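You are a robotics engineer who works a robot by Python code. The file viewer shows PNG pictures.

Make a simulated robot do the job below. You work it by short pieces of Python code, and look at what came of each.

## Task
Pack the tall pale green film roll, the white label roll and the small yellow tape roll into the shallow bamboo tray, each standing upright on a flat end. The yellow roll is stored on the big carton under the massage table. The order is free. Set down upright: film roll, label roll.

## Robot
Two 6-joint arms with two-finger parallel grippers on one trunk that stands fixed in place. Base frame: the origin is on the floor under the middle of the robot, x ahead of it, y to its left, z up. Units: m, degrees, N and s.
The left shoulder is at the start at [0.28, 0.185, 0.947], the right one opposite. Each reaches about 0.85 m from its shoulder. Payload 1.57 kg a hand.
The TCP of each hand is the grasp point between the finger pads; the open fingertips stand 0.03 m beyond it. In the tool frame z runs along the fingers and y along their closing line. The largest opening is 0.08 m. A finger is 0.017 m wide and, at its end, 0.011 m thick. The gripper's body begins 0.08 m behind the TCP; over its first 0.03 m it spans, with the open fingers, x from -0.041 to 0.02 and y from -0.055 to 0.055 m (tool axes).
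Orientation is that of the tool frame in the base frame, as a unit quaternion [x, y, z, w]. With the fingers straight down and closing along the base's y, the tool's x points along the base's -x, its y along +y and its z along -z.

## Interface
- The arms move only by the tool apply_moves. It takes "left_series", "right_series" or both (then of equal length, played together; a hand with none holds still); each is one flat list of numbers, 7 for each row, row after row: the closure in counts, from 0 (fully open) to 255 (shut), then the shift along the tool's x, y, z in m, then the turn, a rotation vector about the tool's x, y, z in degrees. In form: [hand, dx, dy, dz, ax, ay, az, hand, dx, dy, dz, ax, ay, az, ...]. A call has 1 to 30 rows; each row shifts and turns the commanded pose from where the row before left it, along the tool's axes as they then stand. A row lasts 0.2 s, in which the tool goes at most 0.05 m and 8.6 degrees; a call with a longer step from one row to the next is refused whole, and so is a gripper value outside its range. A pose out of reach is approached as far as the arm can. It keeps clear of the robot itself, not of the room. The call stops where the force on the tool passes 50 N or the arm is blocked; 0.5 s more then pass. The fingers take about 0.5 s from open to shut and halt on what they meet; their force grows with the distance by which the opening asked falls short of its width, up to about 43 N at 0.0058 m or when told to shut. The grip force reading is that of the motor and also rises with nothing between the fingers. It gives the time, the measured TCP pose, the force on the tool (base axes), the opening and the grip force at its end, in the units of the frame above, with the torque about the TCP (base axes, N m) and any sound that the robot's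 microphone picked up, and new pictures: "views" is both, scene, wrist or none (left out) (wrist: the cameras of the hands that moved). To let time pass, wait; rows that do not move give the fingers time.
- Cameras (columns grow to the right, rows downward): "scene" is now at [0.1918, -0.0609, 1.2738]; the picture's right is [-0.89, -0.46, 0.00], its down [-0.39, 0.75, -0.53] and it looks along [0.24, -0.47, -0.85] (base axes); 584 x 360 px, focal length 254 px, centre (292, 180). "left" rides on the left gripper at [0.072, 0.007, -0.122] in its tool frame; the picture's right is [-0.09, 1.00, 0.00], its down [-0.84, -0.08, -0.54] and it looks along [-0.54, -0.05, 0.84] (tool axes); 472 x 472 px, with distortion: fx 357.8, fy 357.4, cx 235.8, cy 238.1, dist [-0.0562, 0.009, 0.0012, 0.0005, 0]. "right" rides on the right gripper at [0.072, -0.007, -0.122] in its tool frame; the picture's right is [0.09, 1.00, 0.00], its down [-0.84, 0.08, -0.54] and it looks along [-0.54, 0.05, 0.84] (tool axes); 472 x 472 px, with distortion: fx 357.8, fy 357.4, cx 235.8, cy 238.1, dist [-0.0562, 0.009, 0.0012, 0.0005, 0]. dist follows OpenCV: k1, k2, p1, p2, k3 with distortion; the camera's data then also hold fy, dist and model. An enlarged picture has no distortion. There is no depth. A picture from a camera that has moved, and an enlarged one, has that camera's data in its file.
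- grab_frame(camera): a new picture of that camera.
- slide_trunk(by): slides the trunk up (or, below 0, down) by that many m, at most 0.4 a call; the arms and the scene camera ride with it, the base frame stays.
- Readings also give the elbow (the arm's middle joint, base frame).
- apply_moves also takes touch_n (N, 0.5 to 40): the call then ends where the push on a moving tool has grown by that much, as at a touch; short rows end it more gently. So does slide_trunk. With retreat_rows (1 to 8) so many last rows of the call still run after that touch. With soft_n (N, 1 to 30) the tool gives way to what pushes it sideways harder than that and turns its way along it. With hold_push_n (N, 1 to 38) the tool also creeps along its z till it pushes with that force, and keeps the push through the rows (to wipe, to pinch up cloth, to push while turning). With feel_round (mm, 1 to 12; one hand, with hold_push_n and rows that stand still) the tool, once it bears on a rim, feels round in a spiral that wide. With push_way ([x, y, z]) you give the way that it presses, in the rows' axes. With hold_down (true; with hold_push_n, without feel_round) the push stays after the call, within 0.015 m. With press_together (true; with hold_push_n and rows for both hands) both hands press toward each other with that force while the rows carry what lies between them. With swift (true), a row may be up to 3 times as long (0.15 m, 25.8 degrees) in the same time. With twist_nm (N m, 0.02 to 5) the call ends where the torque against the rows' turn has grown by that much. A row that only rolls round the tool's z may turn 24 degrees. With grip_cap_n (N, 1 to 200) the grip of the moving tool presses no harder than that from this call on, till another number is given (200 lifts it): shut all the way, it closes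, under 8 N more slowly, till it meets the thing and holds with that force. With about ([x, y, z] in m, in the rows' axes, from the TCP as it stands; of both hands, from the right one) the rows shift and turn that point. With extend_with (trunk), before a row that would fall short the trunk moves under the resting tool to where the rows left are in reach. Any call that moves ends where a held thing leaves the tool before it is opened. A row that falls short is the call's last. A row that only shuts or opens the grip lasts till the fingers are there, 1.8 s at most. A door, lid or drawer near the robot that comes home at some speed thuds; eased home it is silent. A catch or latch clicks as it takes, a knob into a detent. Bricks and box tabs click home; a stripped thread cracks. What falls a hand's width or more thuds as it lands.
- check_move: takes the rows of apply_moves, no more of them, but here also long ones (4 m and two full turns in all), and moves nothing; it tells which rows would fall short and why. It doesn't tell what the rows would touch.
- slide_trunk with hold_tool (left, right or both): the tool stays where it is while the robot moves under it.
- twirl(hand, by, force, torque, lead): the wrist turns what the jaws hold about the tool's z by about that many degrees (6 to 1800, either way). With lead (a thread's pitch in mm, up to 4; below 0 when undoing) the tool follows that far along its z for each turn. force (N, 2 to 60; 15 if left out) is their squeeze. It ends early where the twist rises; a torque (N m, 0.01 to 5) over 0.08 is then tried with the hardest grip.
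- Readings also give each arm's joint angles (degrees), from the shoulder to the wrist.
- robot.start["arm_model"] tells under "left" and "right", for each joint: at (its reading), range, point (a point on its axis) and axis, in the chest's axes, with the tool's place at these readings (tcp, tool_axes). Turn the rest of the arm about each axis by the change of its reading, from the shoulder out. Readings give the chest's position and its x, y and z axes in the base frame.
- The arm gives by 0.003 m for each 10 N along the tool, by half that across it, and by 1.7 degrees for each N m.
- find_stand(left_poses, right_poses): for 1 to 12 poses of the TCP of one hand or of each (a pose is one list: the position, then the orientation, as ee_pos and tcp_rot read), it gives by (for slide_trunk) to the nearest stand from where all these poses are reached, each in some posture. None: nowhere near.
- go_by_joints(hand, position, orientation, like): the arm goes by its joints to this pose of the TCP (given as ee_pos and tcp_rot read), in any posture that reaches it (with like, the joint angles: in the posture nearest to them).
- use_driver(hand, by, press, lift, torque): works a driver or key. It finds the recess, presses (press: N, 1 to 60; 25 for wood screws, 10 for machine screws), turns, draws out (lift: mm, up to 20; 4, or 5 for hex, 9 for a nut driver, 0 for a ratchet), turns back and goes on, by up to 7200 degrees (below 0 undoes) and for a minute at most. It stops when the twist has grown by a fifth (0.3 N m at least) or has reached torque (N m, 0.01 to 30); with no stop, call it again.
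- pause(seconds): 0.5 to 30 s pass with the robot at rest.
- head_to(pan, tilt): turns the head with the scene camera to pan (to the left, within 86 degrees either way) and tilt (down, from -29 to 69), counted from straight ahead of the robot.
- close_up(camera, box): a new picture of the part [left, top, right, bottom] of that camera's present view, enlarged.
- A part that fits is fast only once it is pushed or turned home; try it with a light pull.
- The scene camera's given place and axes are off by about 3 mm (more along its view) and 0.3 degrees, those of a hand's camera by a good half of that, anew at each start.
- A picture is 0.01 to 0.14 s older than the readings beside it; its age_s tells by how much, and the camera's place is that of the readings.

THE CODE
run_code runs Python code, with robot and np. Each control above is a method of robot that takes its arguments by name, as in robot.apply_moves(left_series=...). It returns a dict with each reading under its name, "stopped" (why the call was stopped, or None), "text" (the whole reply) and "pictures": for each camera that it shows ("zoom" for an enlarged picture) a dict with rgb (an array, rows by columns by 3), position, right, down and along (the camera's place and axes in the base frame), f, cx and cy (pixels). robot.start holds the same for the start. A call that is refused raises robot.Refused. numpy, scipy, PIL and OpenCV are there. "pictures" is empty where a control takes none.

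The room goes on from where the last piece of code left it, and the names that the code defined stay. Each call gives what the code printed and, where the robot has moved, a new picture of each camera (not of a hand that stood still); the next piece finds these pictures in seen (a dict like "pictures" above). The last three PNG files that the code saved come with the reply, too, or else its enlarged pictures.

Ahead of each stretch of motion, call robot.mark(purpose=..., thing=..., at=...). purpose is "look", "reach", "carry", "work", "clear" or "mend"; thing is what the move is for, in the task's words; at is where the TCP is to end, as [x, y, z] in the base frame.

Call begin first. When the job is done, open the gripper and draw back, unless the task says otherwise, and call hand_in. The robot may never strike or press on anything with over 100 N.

Request:
begin()

```text
The code runs in /workdir/runs/start0.
t: 0.0
left_ee_pos: [0.5995, -0.0117, 0.9408]
left_tcp_rot: [0.0, 1.0, 0.001, 0.0]
left_force: [-0.4, -0.3, 0.4]
left_torque: [0.0, 0.03, -0.01]
left_grip_width: 0.0799
left_grip_force: 0.1
left_joint angles: [-31.6, 11.1, 0.0, 105.0, 0.0, 63.9, 31.6]
left_elbow: [0.3633, 0.1343, 1.2623]
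right_ee_pos: [0.4283, -0.4657, 0.9244]
right_tcp_rot: [0.001, 1.0, 0.0, 0.0]
right_force: [-0.4, 0.4, 0.0]
right_torque: [-0.03, 0.05, 0.02]
right_grip_width: 0.08
right_grip_force: 0.2
right_joint angles: [62.3, 2.8, 0.0, 118.9, 0.0, 58.2, -62.3]
right_elbow: [0.3046, -0.2308, 1.2739]
trunk travel left (down, up): [-0.542, 0.448]
chest position: [0.2796, -0.0003, 0.9467]
chest axes: [[1.0, 0.0, -0.0001], [0.0, 1.0, 0.0001], [0.0001, -0.0001, 1.0]]
head pan, tilt: [-62.5, 58.3]
at 0 s; pictures: scene, right, left
```

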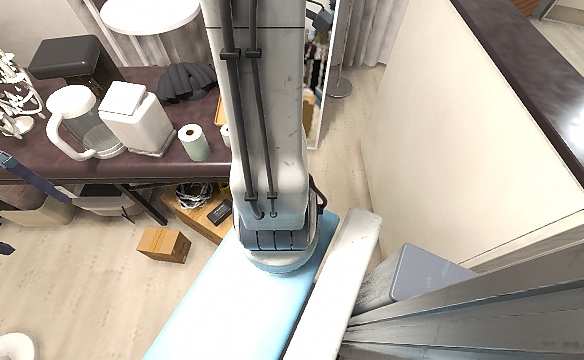

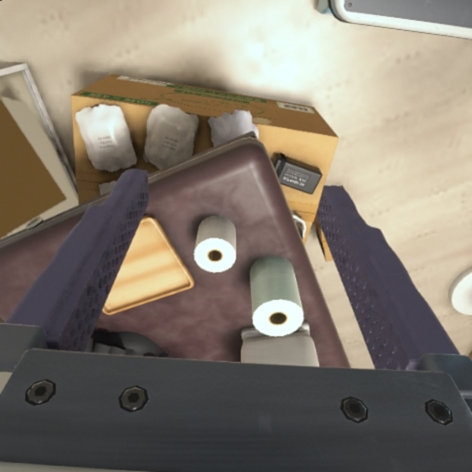

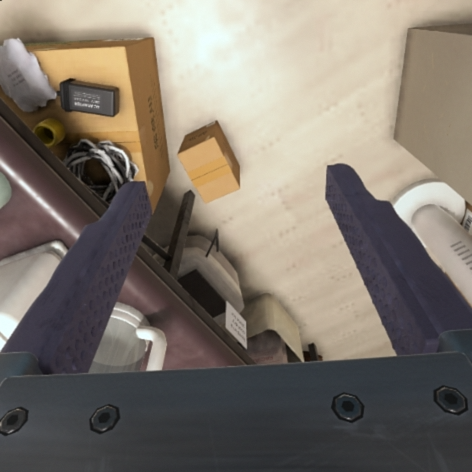

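```python
import json
from PIL import Image
s=robot.start
print(s.keys())
print(s['arm_model'])
for k,p in s['pictures'].items():
    print(k,{a:(b if a!='rgb' else b.shape) for a,b in p.items()})
def save(p,name,scale=2):
    im=Image.fromarray(np.asarray(p['rgb']).astype(np.uint8))
    im=im.resize((im.width*scale,im.height*scale),Image.LANCZOS); im.save(name)
z1=robot.close_up(camera='left',box=[0,30,200,230])
print(z1['text'])
print({a:(b if a!='rgb' else b.shape) for a,b in z1['pictures']['zoom'].items()})
z2=robot.close_up(camera='right',box=[90,130,350,390])
z3=robot.close_up(camera='scene',box=[120,80,300,280])
```

```text
dict_keys(['stopped', 'text', 't', 'left_ee_pos', 'left_tcp_rot', 'left_force', 'left_torque', 'left_grip_width', 'left_grip_force', 'left_joint angles', 'left_elbow', 'right_ee_pos', 'right_tcp_rot', 'right_force', 'right_torque', 'right_grip_width', 'right_grip_force', 'right_joint angles', 'right_elbow', 'trunk travel left (down, up)', 'chest position', 'chest axes', 'head pan, tilt', 'pictures', 'arm_model'])
{'left': {'at': [-31.64, 11.09, 0.0, 105.04, 0.04, 63.86, 31.61], 'range': [[-112.0, 112.0], [-18.0, 155.0], [0.0, 0.0], [2.0, 147.0], [-164.0, 164.0], [-115.0, 115.0], [-172.0, 172.0]], 'point': [[-0.0001, 0.185, -0.0999], [-0.0001, 0.185, 0.0001], [0.0161, 0.1751, 0.0968], [0.0834, 0.1336, 0.3157], [0.168, 0.0815, 0.3065], [0.3194, -0.0118, 0.2193], [0.3194, -0.0119, 0.1493]], 'axis': [[-0.0001, 0.0001, 1.0], [0.5246, 0.8513, 0.0], [0.0, 0.0, 0.0], [0.5246, 0.8513, 0.0], [-0.7644, 0.471, 0.4404], [0.5243, 0.8515, -0.0007], [0.0002, 0.0007, 1.0]], 'slides': [False, False, False, False, False, False, False], 'tcp': [0.3194, -0.012, -0.0057], 'tool_axes': [[-1.0, 0.0002, 0.0002], [0.0002, 1.0, -0.0007], [-0.0002, -0.0007, -1.0]]}, 'right':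 {'at': [62.3, 2.84, 0.0, 118.95, -0.01, 58.2, -62.3], 'range': [[-112.0, 112.0], [-18.0, 155.0], [0.0, 0.0], [2.0, 147.0], [-164.0, 164.0], [-115.0, 115.0], [-172.0, 172.0]], 'point': [[-0.0001, -0.185, -0.0999], [-0.0001, -0.185, 0.0001], [0.0022, -0.1893, 0.0986], [0.024, -0.2308, 0.3266], [0.0695, -0.3175, 0.3076], [0.1478, -0.4666, 0.2032], [0.1478, -0.4666, 0.1332]], 'axis': [[0.0001, -0.0001, -1.0], [0.8854, 0.4648, 0.0], [0.0, 0.0, 0.0], [0.8854, 0.4648, 0.0], [0.3951, -0.7526, -0.5268], [0.8854, 0.4649, -0.0001], [0.0, -0.0002, -1.0]], 'slides': [False, False, False, False, False, False, False], 'tcp': [0.1478, -0.4667, -0.0218], 'tool_axes': [[-1.0, 0.0, 0.0], [0.0, 1.0, -0.0002], [0.0, -0.0002, -1.0]]}}
scene {'position': array([ 0.1918, -0.0609,  1.2738]), 'right': array([-0.887 , -0.4618,  0.    ]), 'down': array([-0.3928,  0.7543, -0.526 ]), 'along': array([ 0.2429, -0.4666, -0.8505]), 'f': 253.8, 'cx': 292.0, 'cy': 180.0, 'age_s': 0.044, 'rgb': (360, 584, 3)}
right {'position': array([ 0.3566, -0.4724,  1.046 ]), 'right': array([-0.0937,  0.9956, -0.0011]), 'down': array([0.8369, 0.0794, 0.5417]), 'along': array([ 0.5394,  0.0499, -0.8407]), 'f': 357.8, 'cx': 235.8, 'cy': 238.1, 'fy': 357.4, 'dist': array([-0.0562,  0.009 ,  0.0012,  0.0005,  0.    ]), 'model': 'radial', 'age_s': 0.039, 'rgb': (472, 472, 3)}
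left {'position': array([ 0.5282, -0.0063,  1.0633]), 'right': array([ 9.340e-02,  9.956e-01, -1.000e-04]), 'down': array([ 0.8359, -0.0783,  0.5432]), 'along': array([ 0.5409, -0.0508, -0.8395]), 'f': 357.8, 'cx': 235.8, 'cy': 238.1, 'fy': 357.4, 'dist': array([-0.0562,  0.009 ,  0.0012,  0.0005,  0.    ]), 'model': 'radial', 'age_s': 0.033, 'rgb': (472, 472, 3)}
2.24 times; it has an f, cx and cy of its own
{'position': array([ 0.5282, -0.0063,  1.0633]), 'right': array([ 9.340e-02,  9.956e-01, -1.000e-04]), 'down': array([ 0.8359, -0.0783,  0.5432]), 'along': array([ 0.5409, -0.0508, -0.8395]), 'f': 801.4, 'cx': 552.2, 'cy': 489.3, 'age_s': 0.033, 'rgb': (472, 472, 3)}
at 0 s; pictures: 002_zoom.png, 003_zoom.png, 004_zoom.png
```

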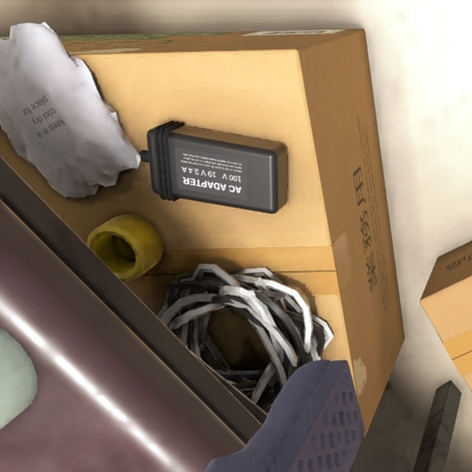

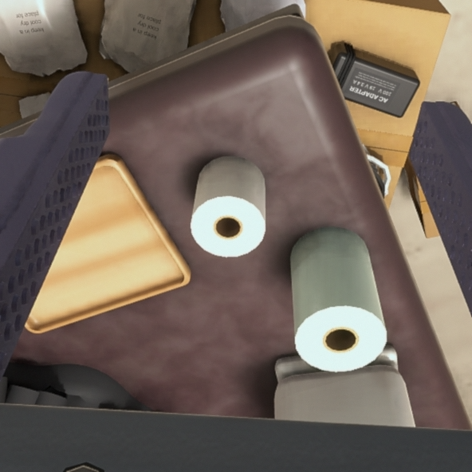

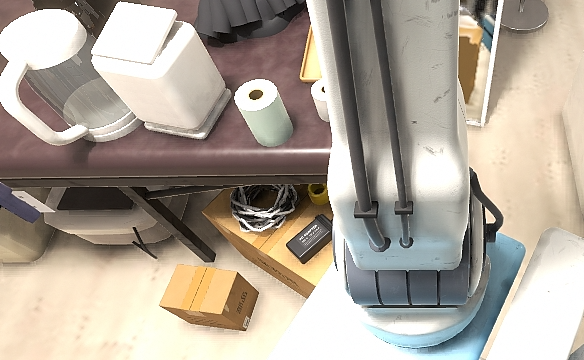

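```python
import cv2
from scipy.spatial.transform import Rotation as Rot
def ray(p,u,v):
    if 'dist' in p and p['dist'] is not None:
        K=np.array([[p['f'],0,p['cx']],[0,p.get('fy',p['f']),p['cy']],[0,0,1]])
        x,y=cv2.undistortPoints(np.array([[[u,v]]],float),K,np.array(p['dist'],float))[0,0]
    else:
        x=(u-p['cx'])/p['f']; y=(v-p['cy'])/p['f']
    d=x*np.array(p['right'])+y*np.array(p['down'])+np.array(p['along'])
    return np.array(p['position'],float),d/np.linalg.norm(d)
def proj(p,X):
    X=np.atleast_2d(np.array(X,float))-p['position']
    c=np.stack([X@p['right'],X@p['down'],X@p['along']],1)
    if 'dist' in p and p['dist'] is not None:
        K=np.array([[p['f'],0,p['cx']],[0,p.get('fy',p['f']),p['cy']],[0,0,1]])
        return cv2.projectPoints(c,np.zeros(3),np.zeros(3),K,np.array(p['dist'],float))[0][:,0]
    return np.stack([p['cx']+p['f']*c[:,0]/c[:,2],p['cy']+p['f']*c[:,1]/c[:,2]],1)
def tri(*obs):
    A=np.zeros((3,3));b=np.zeros(3);rs=[]
    for p,u,v in obs:
        o,d=ray(p,u,v);M=np.eye(3)-np.outer(d,d);A+=M;b+=M@o;rs.append((o,M))
    X=np.linalg.solve(A,b)
    return X.round(4),[round(float(np.linalg.norm(M@(X-o))),4) for o,M in rs]
def onz(p,u,v,z):
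    o,d=ray(p,u,v);return (o+d*(z-o[2])/d[2]).round(4)
Z1=z1['pictures']['zoom'];Z2=z2['pictures']['zoom'];Z3=z3['pictures']['zoom']
print('film top',tri((Z2,340.5,339),(Z3,257,94)))
print('yellow',tri((Z1,116,251),(Z3,318,189)))
print('adapter',tri((Z1,220,170),(Z2,378,85),(Z3,310,236)))
a=robot.close_up(camera='scene',box=[165,100,265,170]);A=a['pictures']['zoom'];save(A,'a.png')
b=robot.close_up(camera='scene',box=[155,155,255,245]);B=b['pictures']['zoom'];save(B,'b.png')
c=robot.close_up(camera='left',box=[10,90,100,180]);C=c['pictures']['zoom'];save(C,'c.png')
```

```text
film top (array([ 0.7018, -0.3834,  0.701 ]), [0.0013, 0.0013])
yellow (array([ 0.7025, -0.4172,  0.341 ]), [0.0, 0.0])
adapter (array([ 0.6474, -0.3092,  0.3306]), [0.0032, 0.0022, 0.0045])
at 0 s; pictures: a.png, b.png, c.png
```

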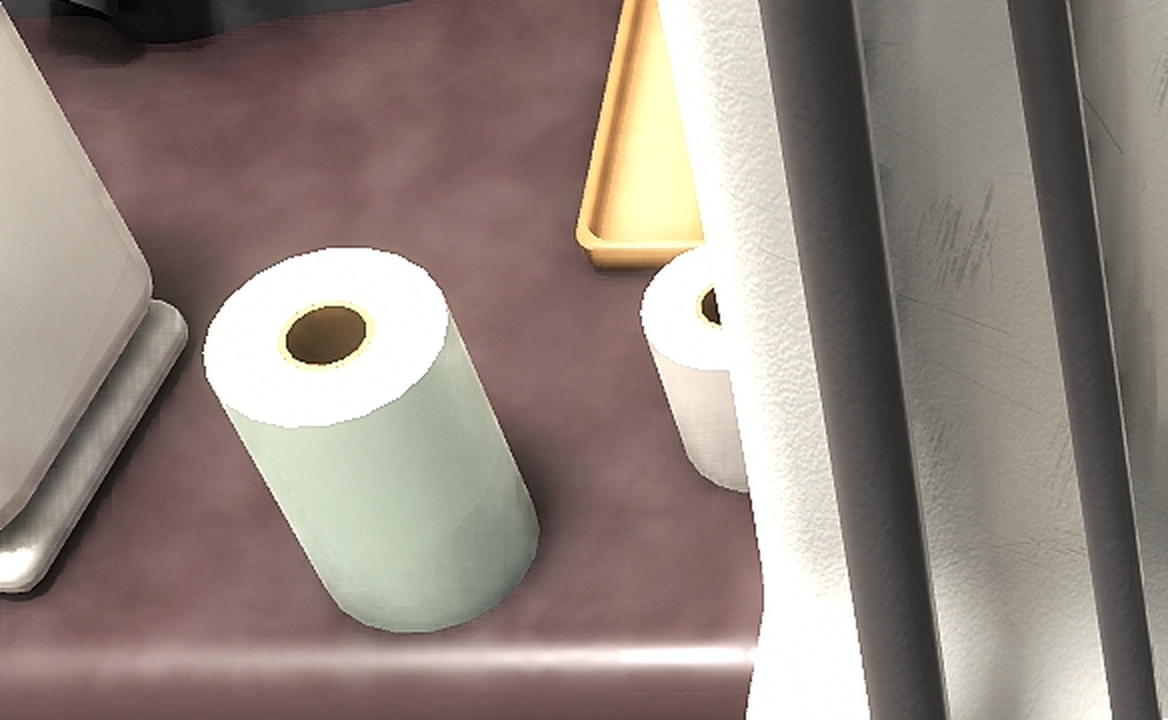

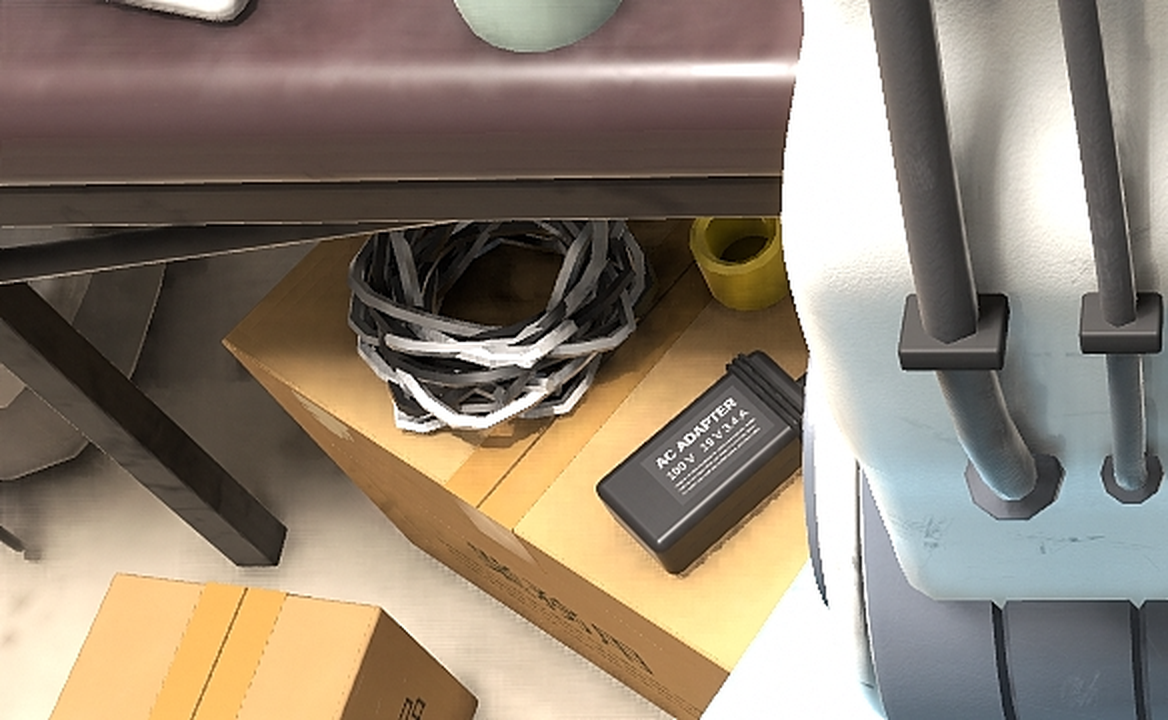

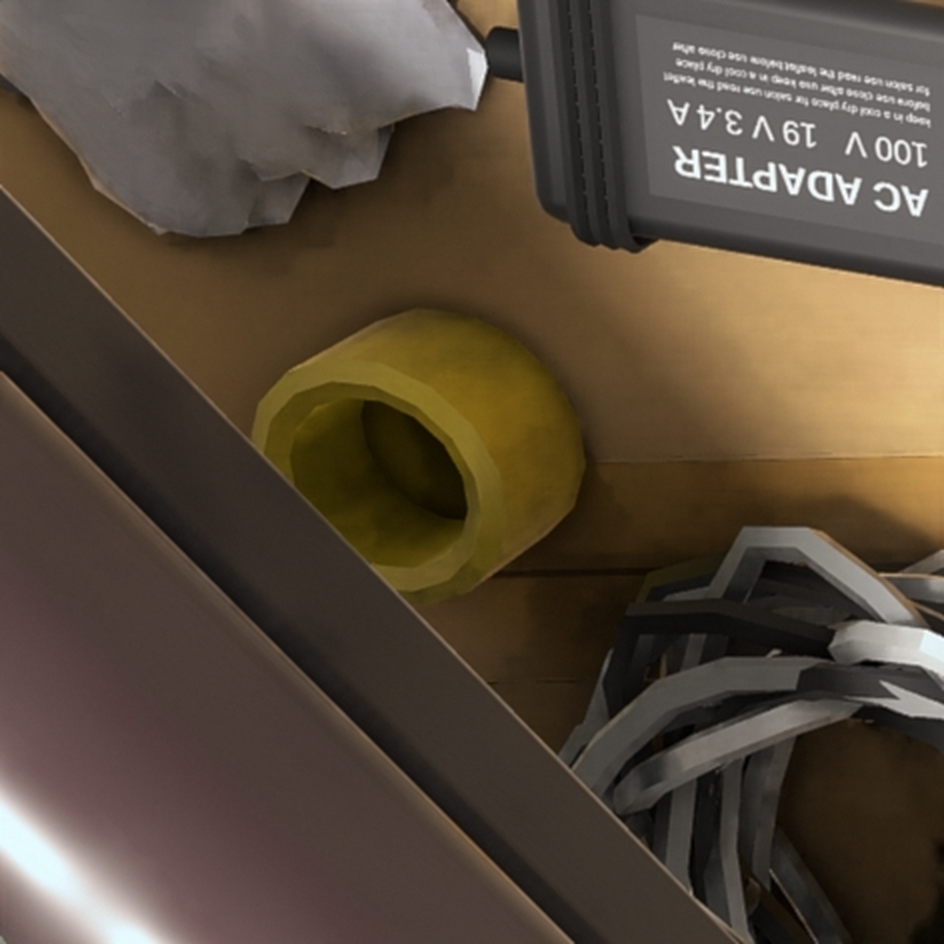

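```python
d=robot.close_up(camera='right',box=[180,205,320,345]);D=d['pictures']['zoom'];save(D,'d.png')
e=robot.close_up(camera='right',box=[80,195,220,335]);E=e['pictures']['zoom'];save(E,'e.png')
f=robot.close_up(camera='right',box=[190,90,350,250]);F=f['pictures']['zoom'];save(F,'f.png')
```

```text
at 0 s; pictures: d.png, e.png, f.png
```

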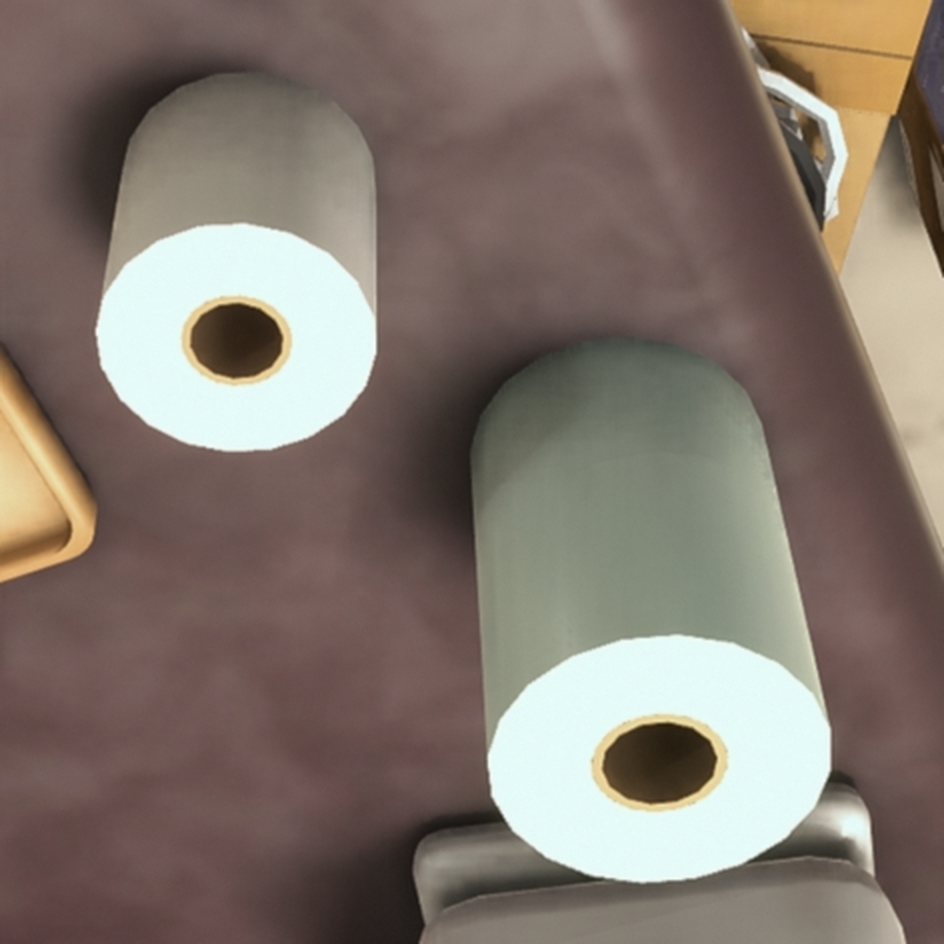

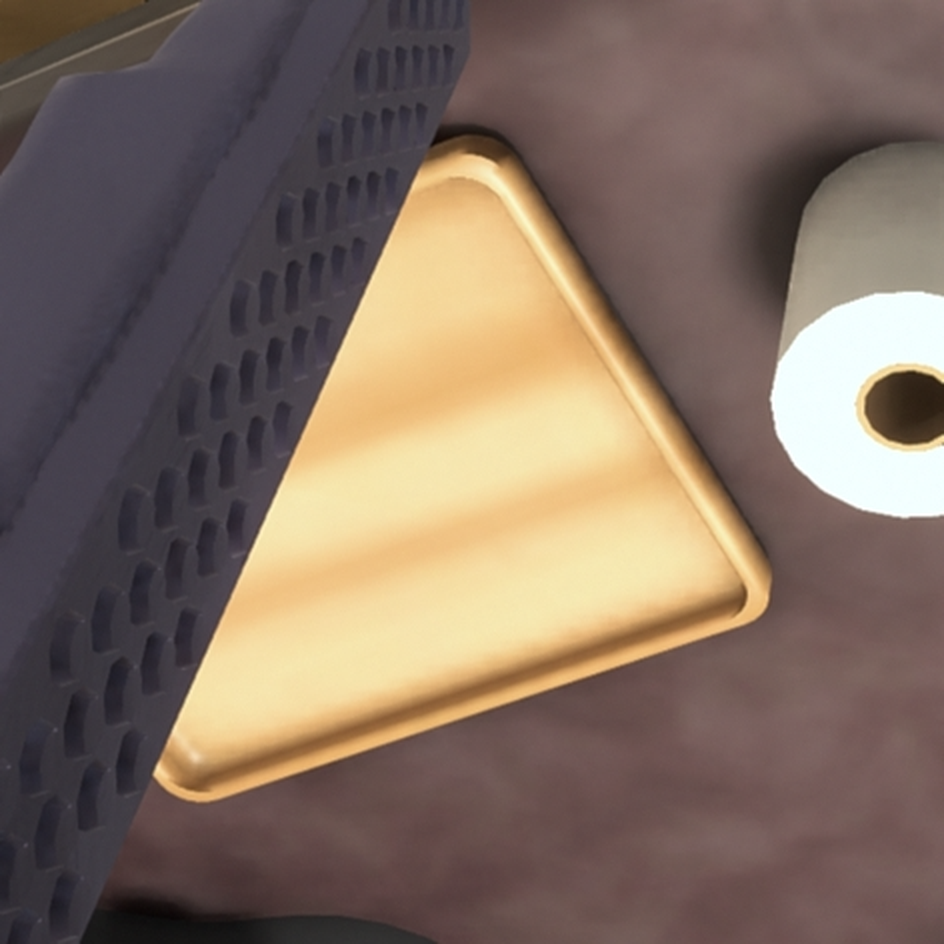

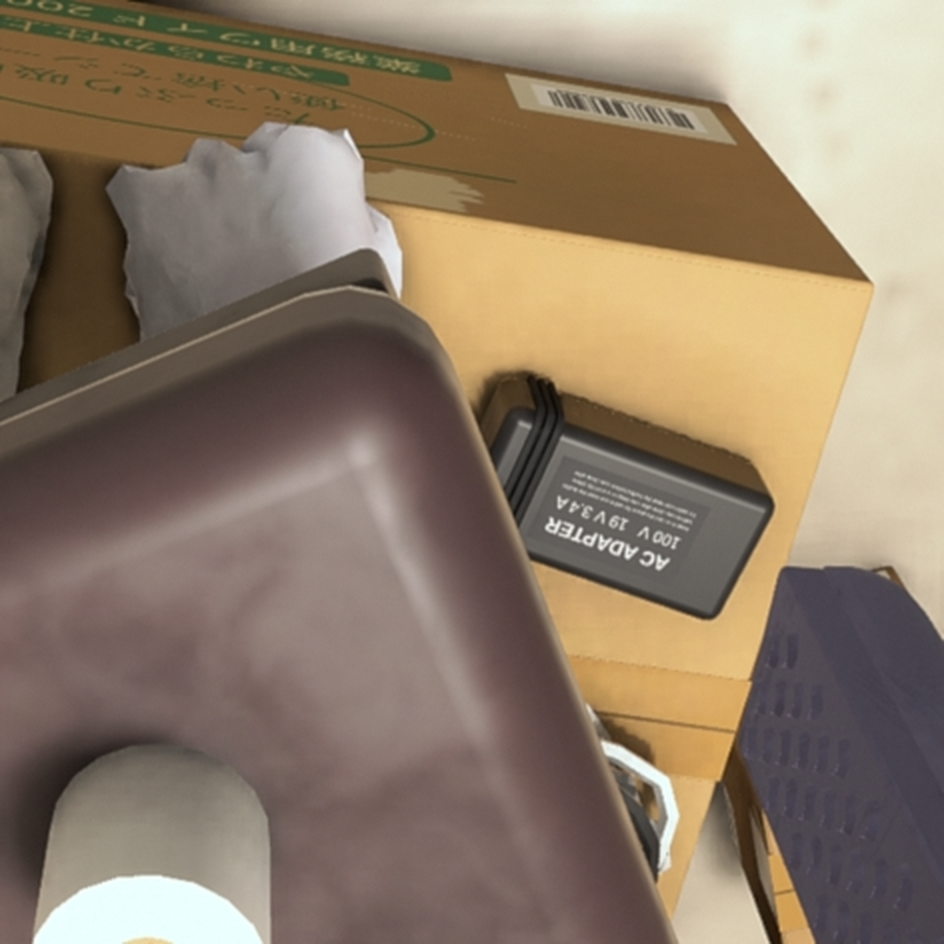

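```python
from scipy.optimize import least_squares
def h(p,u,v): return (p,u/2,v/2)
ft=tri(h(D,660,762),h(A,326,335));print('film top',ft)
wt=tri(h(D,237,340),h(A,729,304));print('white top',wt)
print('tray corner',tri(h(E,762,605),h(A,585,243)))
def circ(p,pts,z):
    P=np.array([onz(p,u/2,v/2,z)[:2] for u,v in pts])
    r=least_squares(lambda x:np.linalg.norm(P-x[:2],axis=1)-x[2],[*P.mean(0),0.03]);return r.x.round(4)
print('film',circ(D,[(488,765),(830,750),(660,635),(660,882),(540,672),(780,850)],ft[0][2]),circ(A,[(203,355),(449,315),(340,247),(300,428)],ft[0][2]))
print('white',circ(D,[(97,335),(377,335),(237,223),(237,451),(140,250)],wt[0][2]),circ(A,[(641,312),(660,270),(700,247),(660,352),(720,370)],wt[0][2]))
for z in (0.57,0.58,0.59,0.60,0.61):
    print(z,'film base',circ(D,[(472,440),(500,385),(560,347),(615,337),(690,352),(755,410)],z),circ(A,[(338,605),(380,629),(420,632),(480,613),(525,570),(539,530)],z),'white',circ(D,[(130,143),(175,93),(245,72),(310,85),(360,130)],z))
yt=tri(h(C,376,476),h(B,740,238));print('yellow',yt)
print(circ(C,[(252,437),(285,370),(345,358),(440,395),(500,485),(480,575),(440,598)],yt[0][2]))
for z in (0.29,0.30,0.31): print(z,circ(C,[(420,308),(470,315),(525,348),(570,405),(585,460),(575,510)],z))
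print('carton corner',tri(h(F,873,284),(Z1,299,50)))
print('carton corner2',tri(h(B,222,343),(Z1,357,450)))
print('carton tape',tri(h(F,750,682),(Z1,331,246),h(B,513,532)))
print('adapter corner',tri(h(F,712,615),(Z1,275,212),h(B,598,487)))
```

```text
film top (array([ 0.7044, -0.3826,  0.699 ]), [0.0013, 0.0013])
white top (array([ 0.6363, -0.4743,  0.659 ]), [0.001, 0.001])
tray corner (array([ 0.7309, -0.5062,  0.6122]), [0.0008, 0.0008])
film [ 0.7032 -0.3826  0.035 ] [ 0.706  -0.3833  0.0352]
white [ 0.6352 -0.4743  0.0278] [ 0.6377 -0.4747  0.0275]
0.57 film base [ 0.7259 -0.3776  0.0368] [ 0.729  -0.397   0.0363] white [ 0.6535 -0.4744  0.0294]
0.58 film base [ 0.7181 -0.3796  0.036 ] [ 0.7213 -0.3922  0.0358] white [ 0.6473 -0.4744  0.0289]
0.59 film base [ 0.7103 -0.3816  0.0352] [ 0.7137 -0.3874  0.0353] white [ 0.6411 -0.4743  0.0282]
0.6 film base [ 0.7025 -0.3836  0.0344] [ 0.7061 -0.3827  0.0348] white [ 0.6349 -0.4743  0.0276]
0.61 film base [ 0.6949 -0.3856  0.0337] [ 0.6985 -0.3779  0.0343] white [ 0.6285 -0.4742  0.0269]
yellow (array([ 0.7038, -0.419 ,  0.3398]), [0.0002, 0.0002])
[ 0.705  -0.4193  0.0251]
0.29 [ 0.7088 -0.4262  0.027 ]
0.3 [ 0.7064 -0.4207  0.0266]
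0.31 [ 0.7041 -0.4152  0.0262]
carton corner (array([ 0.566 , -0.2286,  0.281 ]), [0.0013, 0.0013])
carton corner2 (array([ 0.9486, -0.2582,  0.2905]), [0.0072, 0.0072])
carton tape (array([ 0.7313, -0.2394,  0.2875]), [0.0008, 0.0013, 0.0016])
adapter corner (array([ 0.6872, -0.2714,  0.3247]), [0.0014, 0.0013, 0.0025])
at 0 s; pictures: none, as the robot has not moved
```

```python
for u,v in [(490,140),(770,605),(195,800),(430,150),(525,170),(765,570),(745,625),(220,798),(155,775)]:
    print('tray',(u,v),onz(E,u/2,v/2,0.612))
print([onz(A,u/2,v/2,0.612) for u,v in [(578,235),(625,0),(590,251),(690,250)]])
def line3(p1,a1,b1,p2,a2,b2):
    o1,d1=ray(p1,*a1);_,d2=ray(p1,*b1);n1=np.cross(d1,d2);n1/=np.linalg.norm(n1)
    o2,e1=ray(p2,*a2);_,e2=ray(p2,*b2);n2=np.cross(e1,e2);n2/=np.linalg.norm(n2)
    print('ang',np.degrees(np.arccos(abs(n1@n2))))
    return [(o1+d*((o2-o1)@n2)/(d@n2)).round(4) for d in (d1,d2)]
print('apron bottom',line3(C,(0,185/2),(738/2,943/2),B,(450/2,221/2),(778/2,215/2)))
print('pad bottom',line3(C,(0,372/2),(568/2,943/2),B,(0,185/2),(778/2,176/2)))
print('pad edge r',line3(F,(450/2,365/2),(670/2,940/2),B,(0,185/2),(778/2,176/2)))
for z in (0.6,0.56,0.54,0.52): print(z,[onz(F,u/2,v/2,z) for u,v in [(450,365),(670,940),(330,288),(0,430),(370,250),(0,403)]])
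for z in (0.53,0.52,0.50,0.48): print(z,'apron',[onz(B,u/2,v/2,z) for u,v in [(450,221),(778,215)]],[onz(C,u/2,v/2,z) for u,v in [(0,185),(738,943)]])
L=robot.grab_frame(camera='left')['pictures']['left'];save(L,'L.png')
R_=robot.grab_frame(camera='right')['pictures']['right'];save(R_,'R.png')
S=robot.grab_frame(camera='scene')['pictures']['scene'];save(S,'S.png')
```

```text
tray (490, 140) [ 0.6087 -0.5664  0.612 ]
tray (770, 605) [ 0.7298 -0.5042  0.612 ]
tray (195, 800) [ 0.8077 -0.6469  0.612 ]
tray (430, 150) [ 0.6123 -0.579   0.612 ]
tray (525, 170) [ 0.6153 -0.5593  0.612 ]
tray (765, 570) [ 0.7192 -0.5057  0.612 ]
tray (745, 625) [ 0.7366 -0.51    0.612 ]
tray (220, 798) [ 0.8064 -0.6405  0.612 ]
tray (155, 775) [ 0.7999 -0.656   0.612 ]
[array([ 0.7365, -0.5087,  0.612 ]), array([ 0.793 , -0.6133,  0.612 ]), array([ 0.7283, -0.5044,  0.612 ]), array([ 0.698 , -0.5208,  0.612 ])]
ang 1.1405638582394597
apron bottom [array([ 0.6301, -0.4242,  0.4124]), array([ 0.759 , -0.3098,  0.4748])]
ang 1.7835032852808177
pad bottom [array([ 0.6379, -0.3621,  0.5278]), array([ 0.7295, -0.3013,  0.5436])]
ang 29.595496111980925
pad edge r [array([ 0.525 , -0.412 ,  0.5427]), array([ 0.6919, -0.3229,  0.5418])]
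0.6 [array([ 0.5059, -0.4189,  0.6   ]), array([ 0.6532, -0.3401,  0.6   ]), array([ 0.4913, -0.4472,  0.6   ]), array([ 0.5302, -0.5175,  0.6   ]), array([ 0.4824, -0.4395,  0.6   ]), array([ 0.5239, -0.5176,  0.6   ])]
0.56 [array([ 0.5192, -0.4141,  0.56  ]), array([ 0.6798, -0.3283,  0.56  ]), array([ 0.5034, -0.4449,  0.56  ]), array([ 0.5458, -0.5215,  0.56  ]), array([ 0.4937, -0.4366,  0.56  ]), array([ 0.5389, -0.5217,  0.56  ])]
0.54 [array([ 0.5259, -0.4117,  0.54  ]), array([ 0.6931, -0.3223,  0.54  ]), array([ 0.5095, -0.4438,  0.54  ]), array([ 0.5536, -0.5235,  0.54  ]), array([ 0.4993, -0.4351,  0.54  ]), array([ 0.5464, -0.5237,  0.54  ])]
0.52 [array([ 0.5326, -0.4093,  0.52  ]), array([ 0.7064, -0.3164,  0.52  ]), array([ 0.5155, -0.4426,  0.52  ]), array([ 0.5614, -0.5255,  0.52  ]), array([ 0.505 , -0.4336,  0.52  ]), array([ 0.5539, -0.5257,  0.52  ])]
0.53 apron [array([ 0.7145, -0.2955,  0.53  ]), array([ 0.5917, -0.3628,  0.53  ])] [array([ 0.6117, -0.3487,  0.53  ]), array([ 0.7374, -0.2813,  0.53  ])]
0.52 apron [array([ 0.7215, -0.2987,  0.52  ]), array([ 0.5971, -0.3669,  0.52  ])] [array([ 0.6132, -0.3551,  0.52  ]), array([ 0.7413, -0.2865,  0.52  ])]
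0.5 apron [array([ 0.7356, -0.305 ,  0.5   ]), array([ 0.6078, -0.375 ,  0.5   ])] [array([ 0.6164, -0.368 ,  0.5   ]), array([ 0.7491, -0.2968,  0.5   ])]
0.48 apron [array([ 0.7496, -0.3113,  0.48  ]), array([ 0.6186, -0.3831,  0.48  ])] [array([ 0.6195, -0.3808,  0.48  ]), array([ 0.757 , -0.3071,  0.48  ])]
at 0 s; pictures: L.png, R.png, S.png
```

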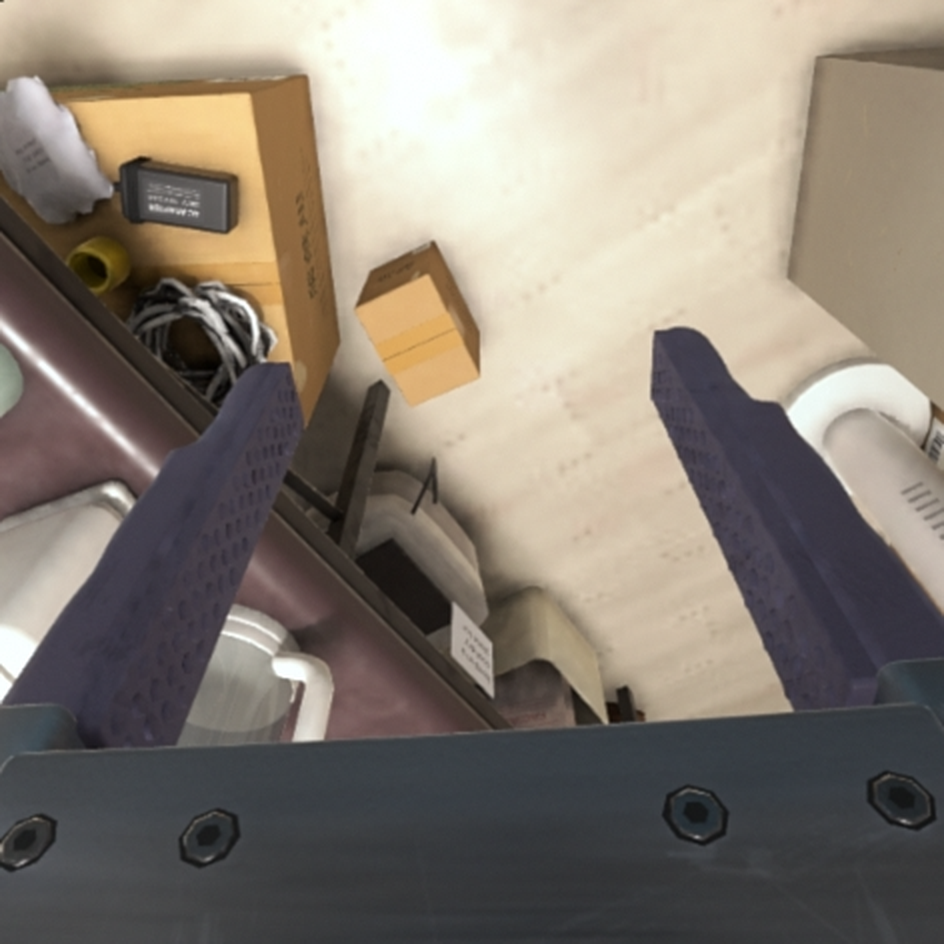

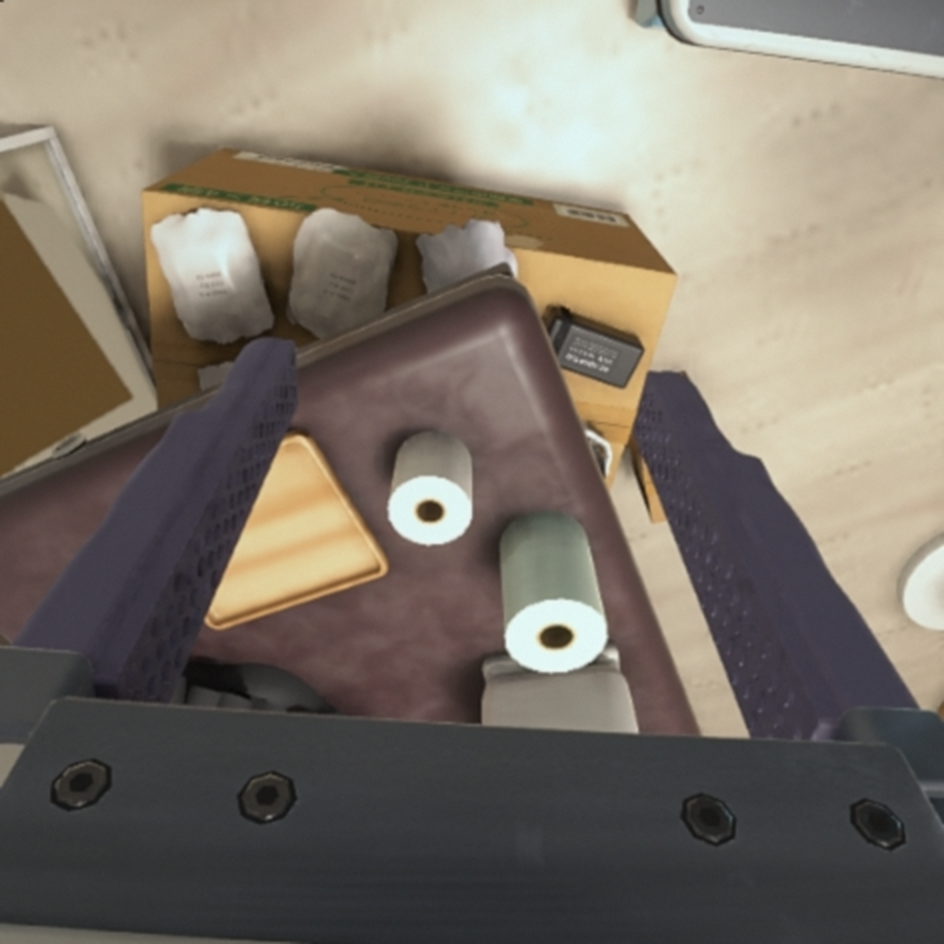

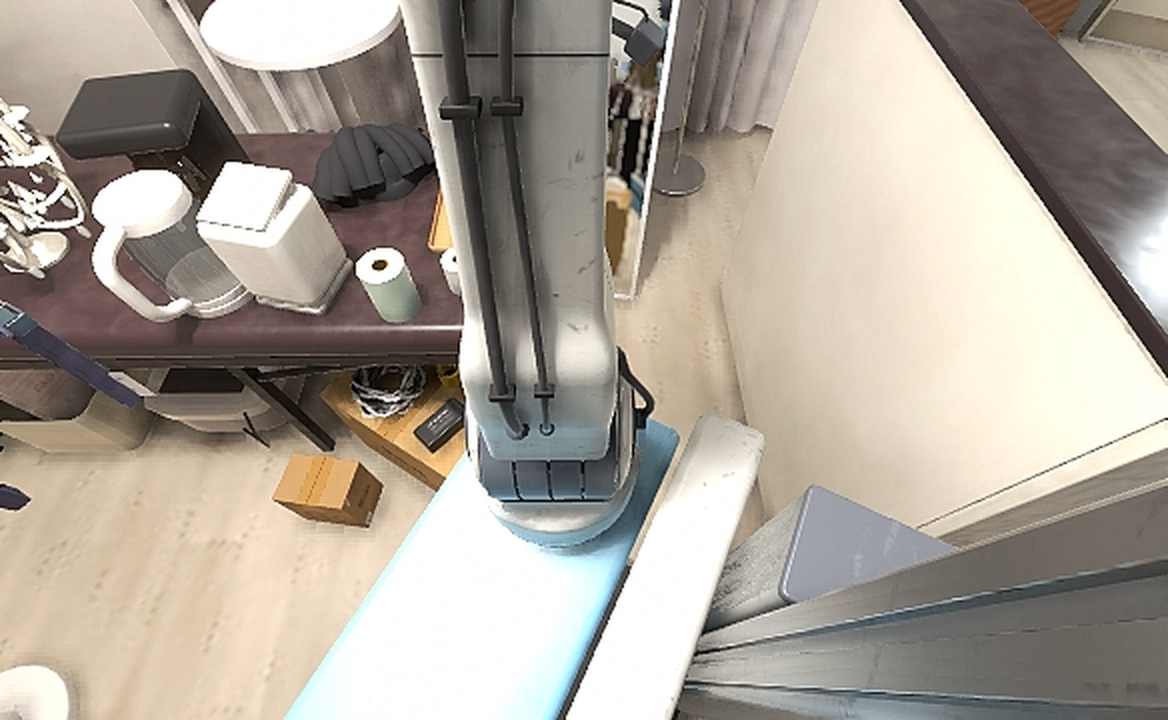

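```python
robot.mark(purpose='look',thing='room in front of the massage table',at=[0.4283,-0.4657,0.9244])
r=robot.head_to(pan=-20,tilt=35)
S2=r['pictures']['scene'];save(S2,'S2.png')
print({a:(b if a!='rgb' else b.shape) for a,b in S2.items()})
```

```text
{'position': array([ 0.2429, -0.0301,  1.3062]), 'right': array([-0.3406, -0.9402,  0.    ]), 'down': array([-0.5382,  0.195 , -0.8199]), 'along': array([ 0.7709, -0.2793, -0.5725]), 'f': 253.8, 'cx': 292.0, 'cy': 180.0, 'age_s': 0.038, 'rgb': (360, 584, 3)}
at 1 s; pictures: scene, S2.png
```

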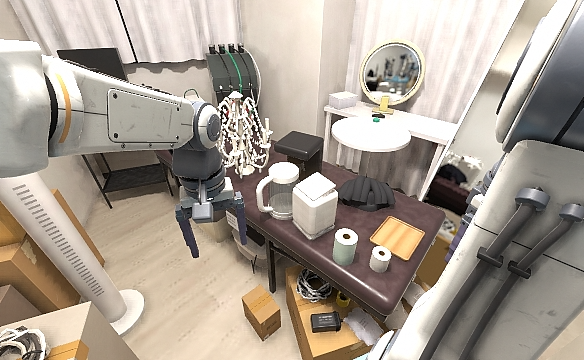

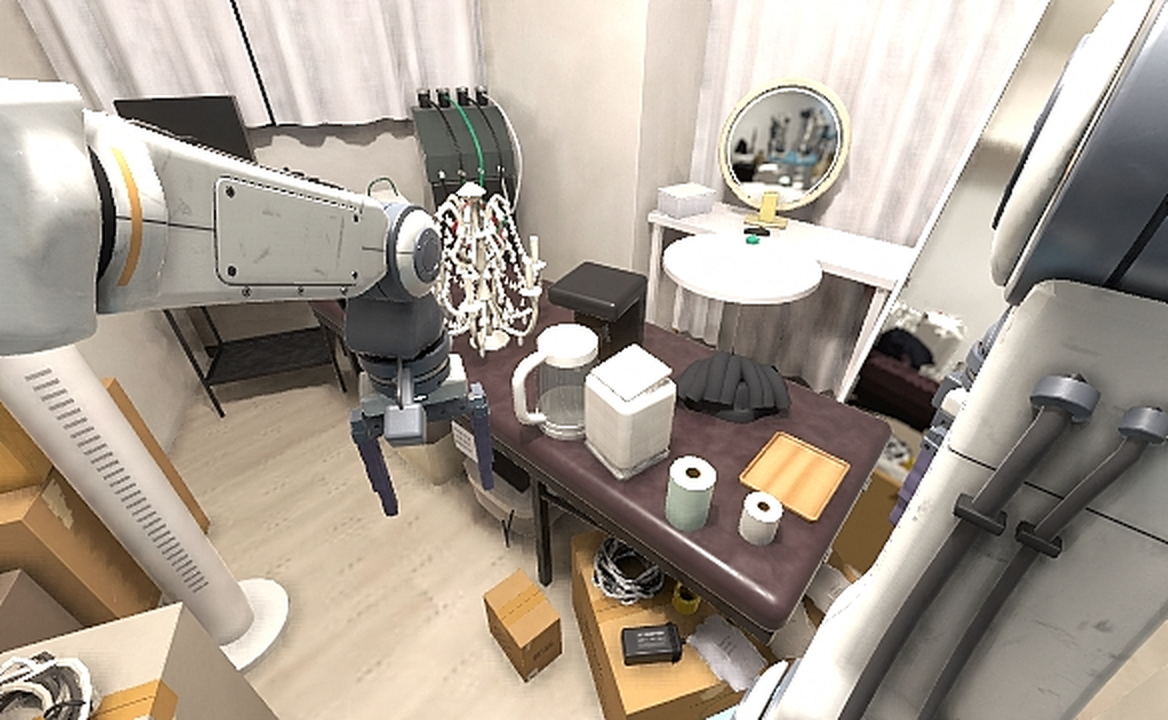

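```python
G=robot.close_up(camera='scene',box=[280,165,445,280])['pictures']['zoom'];save(G,'g.png')
H=robot.close_up(camera='scene',box=[275,260,415,360])['pictures']['zoom'];save(H,'h.png')
I=robot.close_up(camera='scene',box=[130,90,290,265])['pictures']['zoom'];save(I,'i.png')
```

```text
at 1 s; pictures: g.png, h.png, i.png
```

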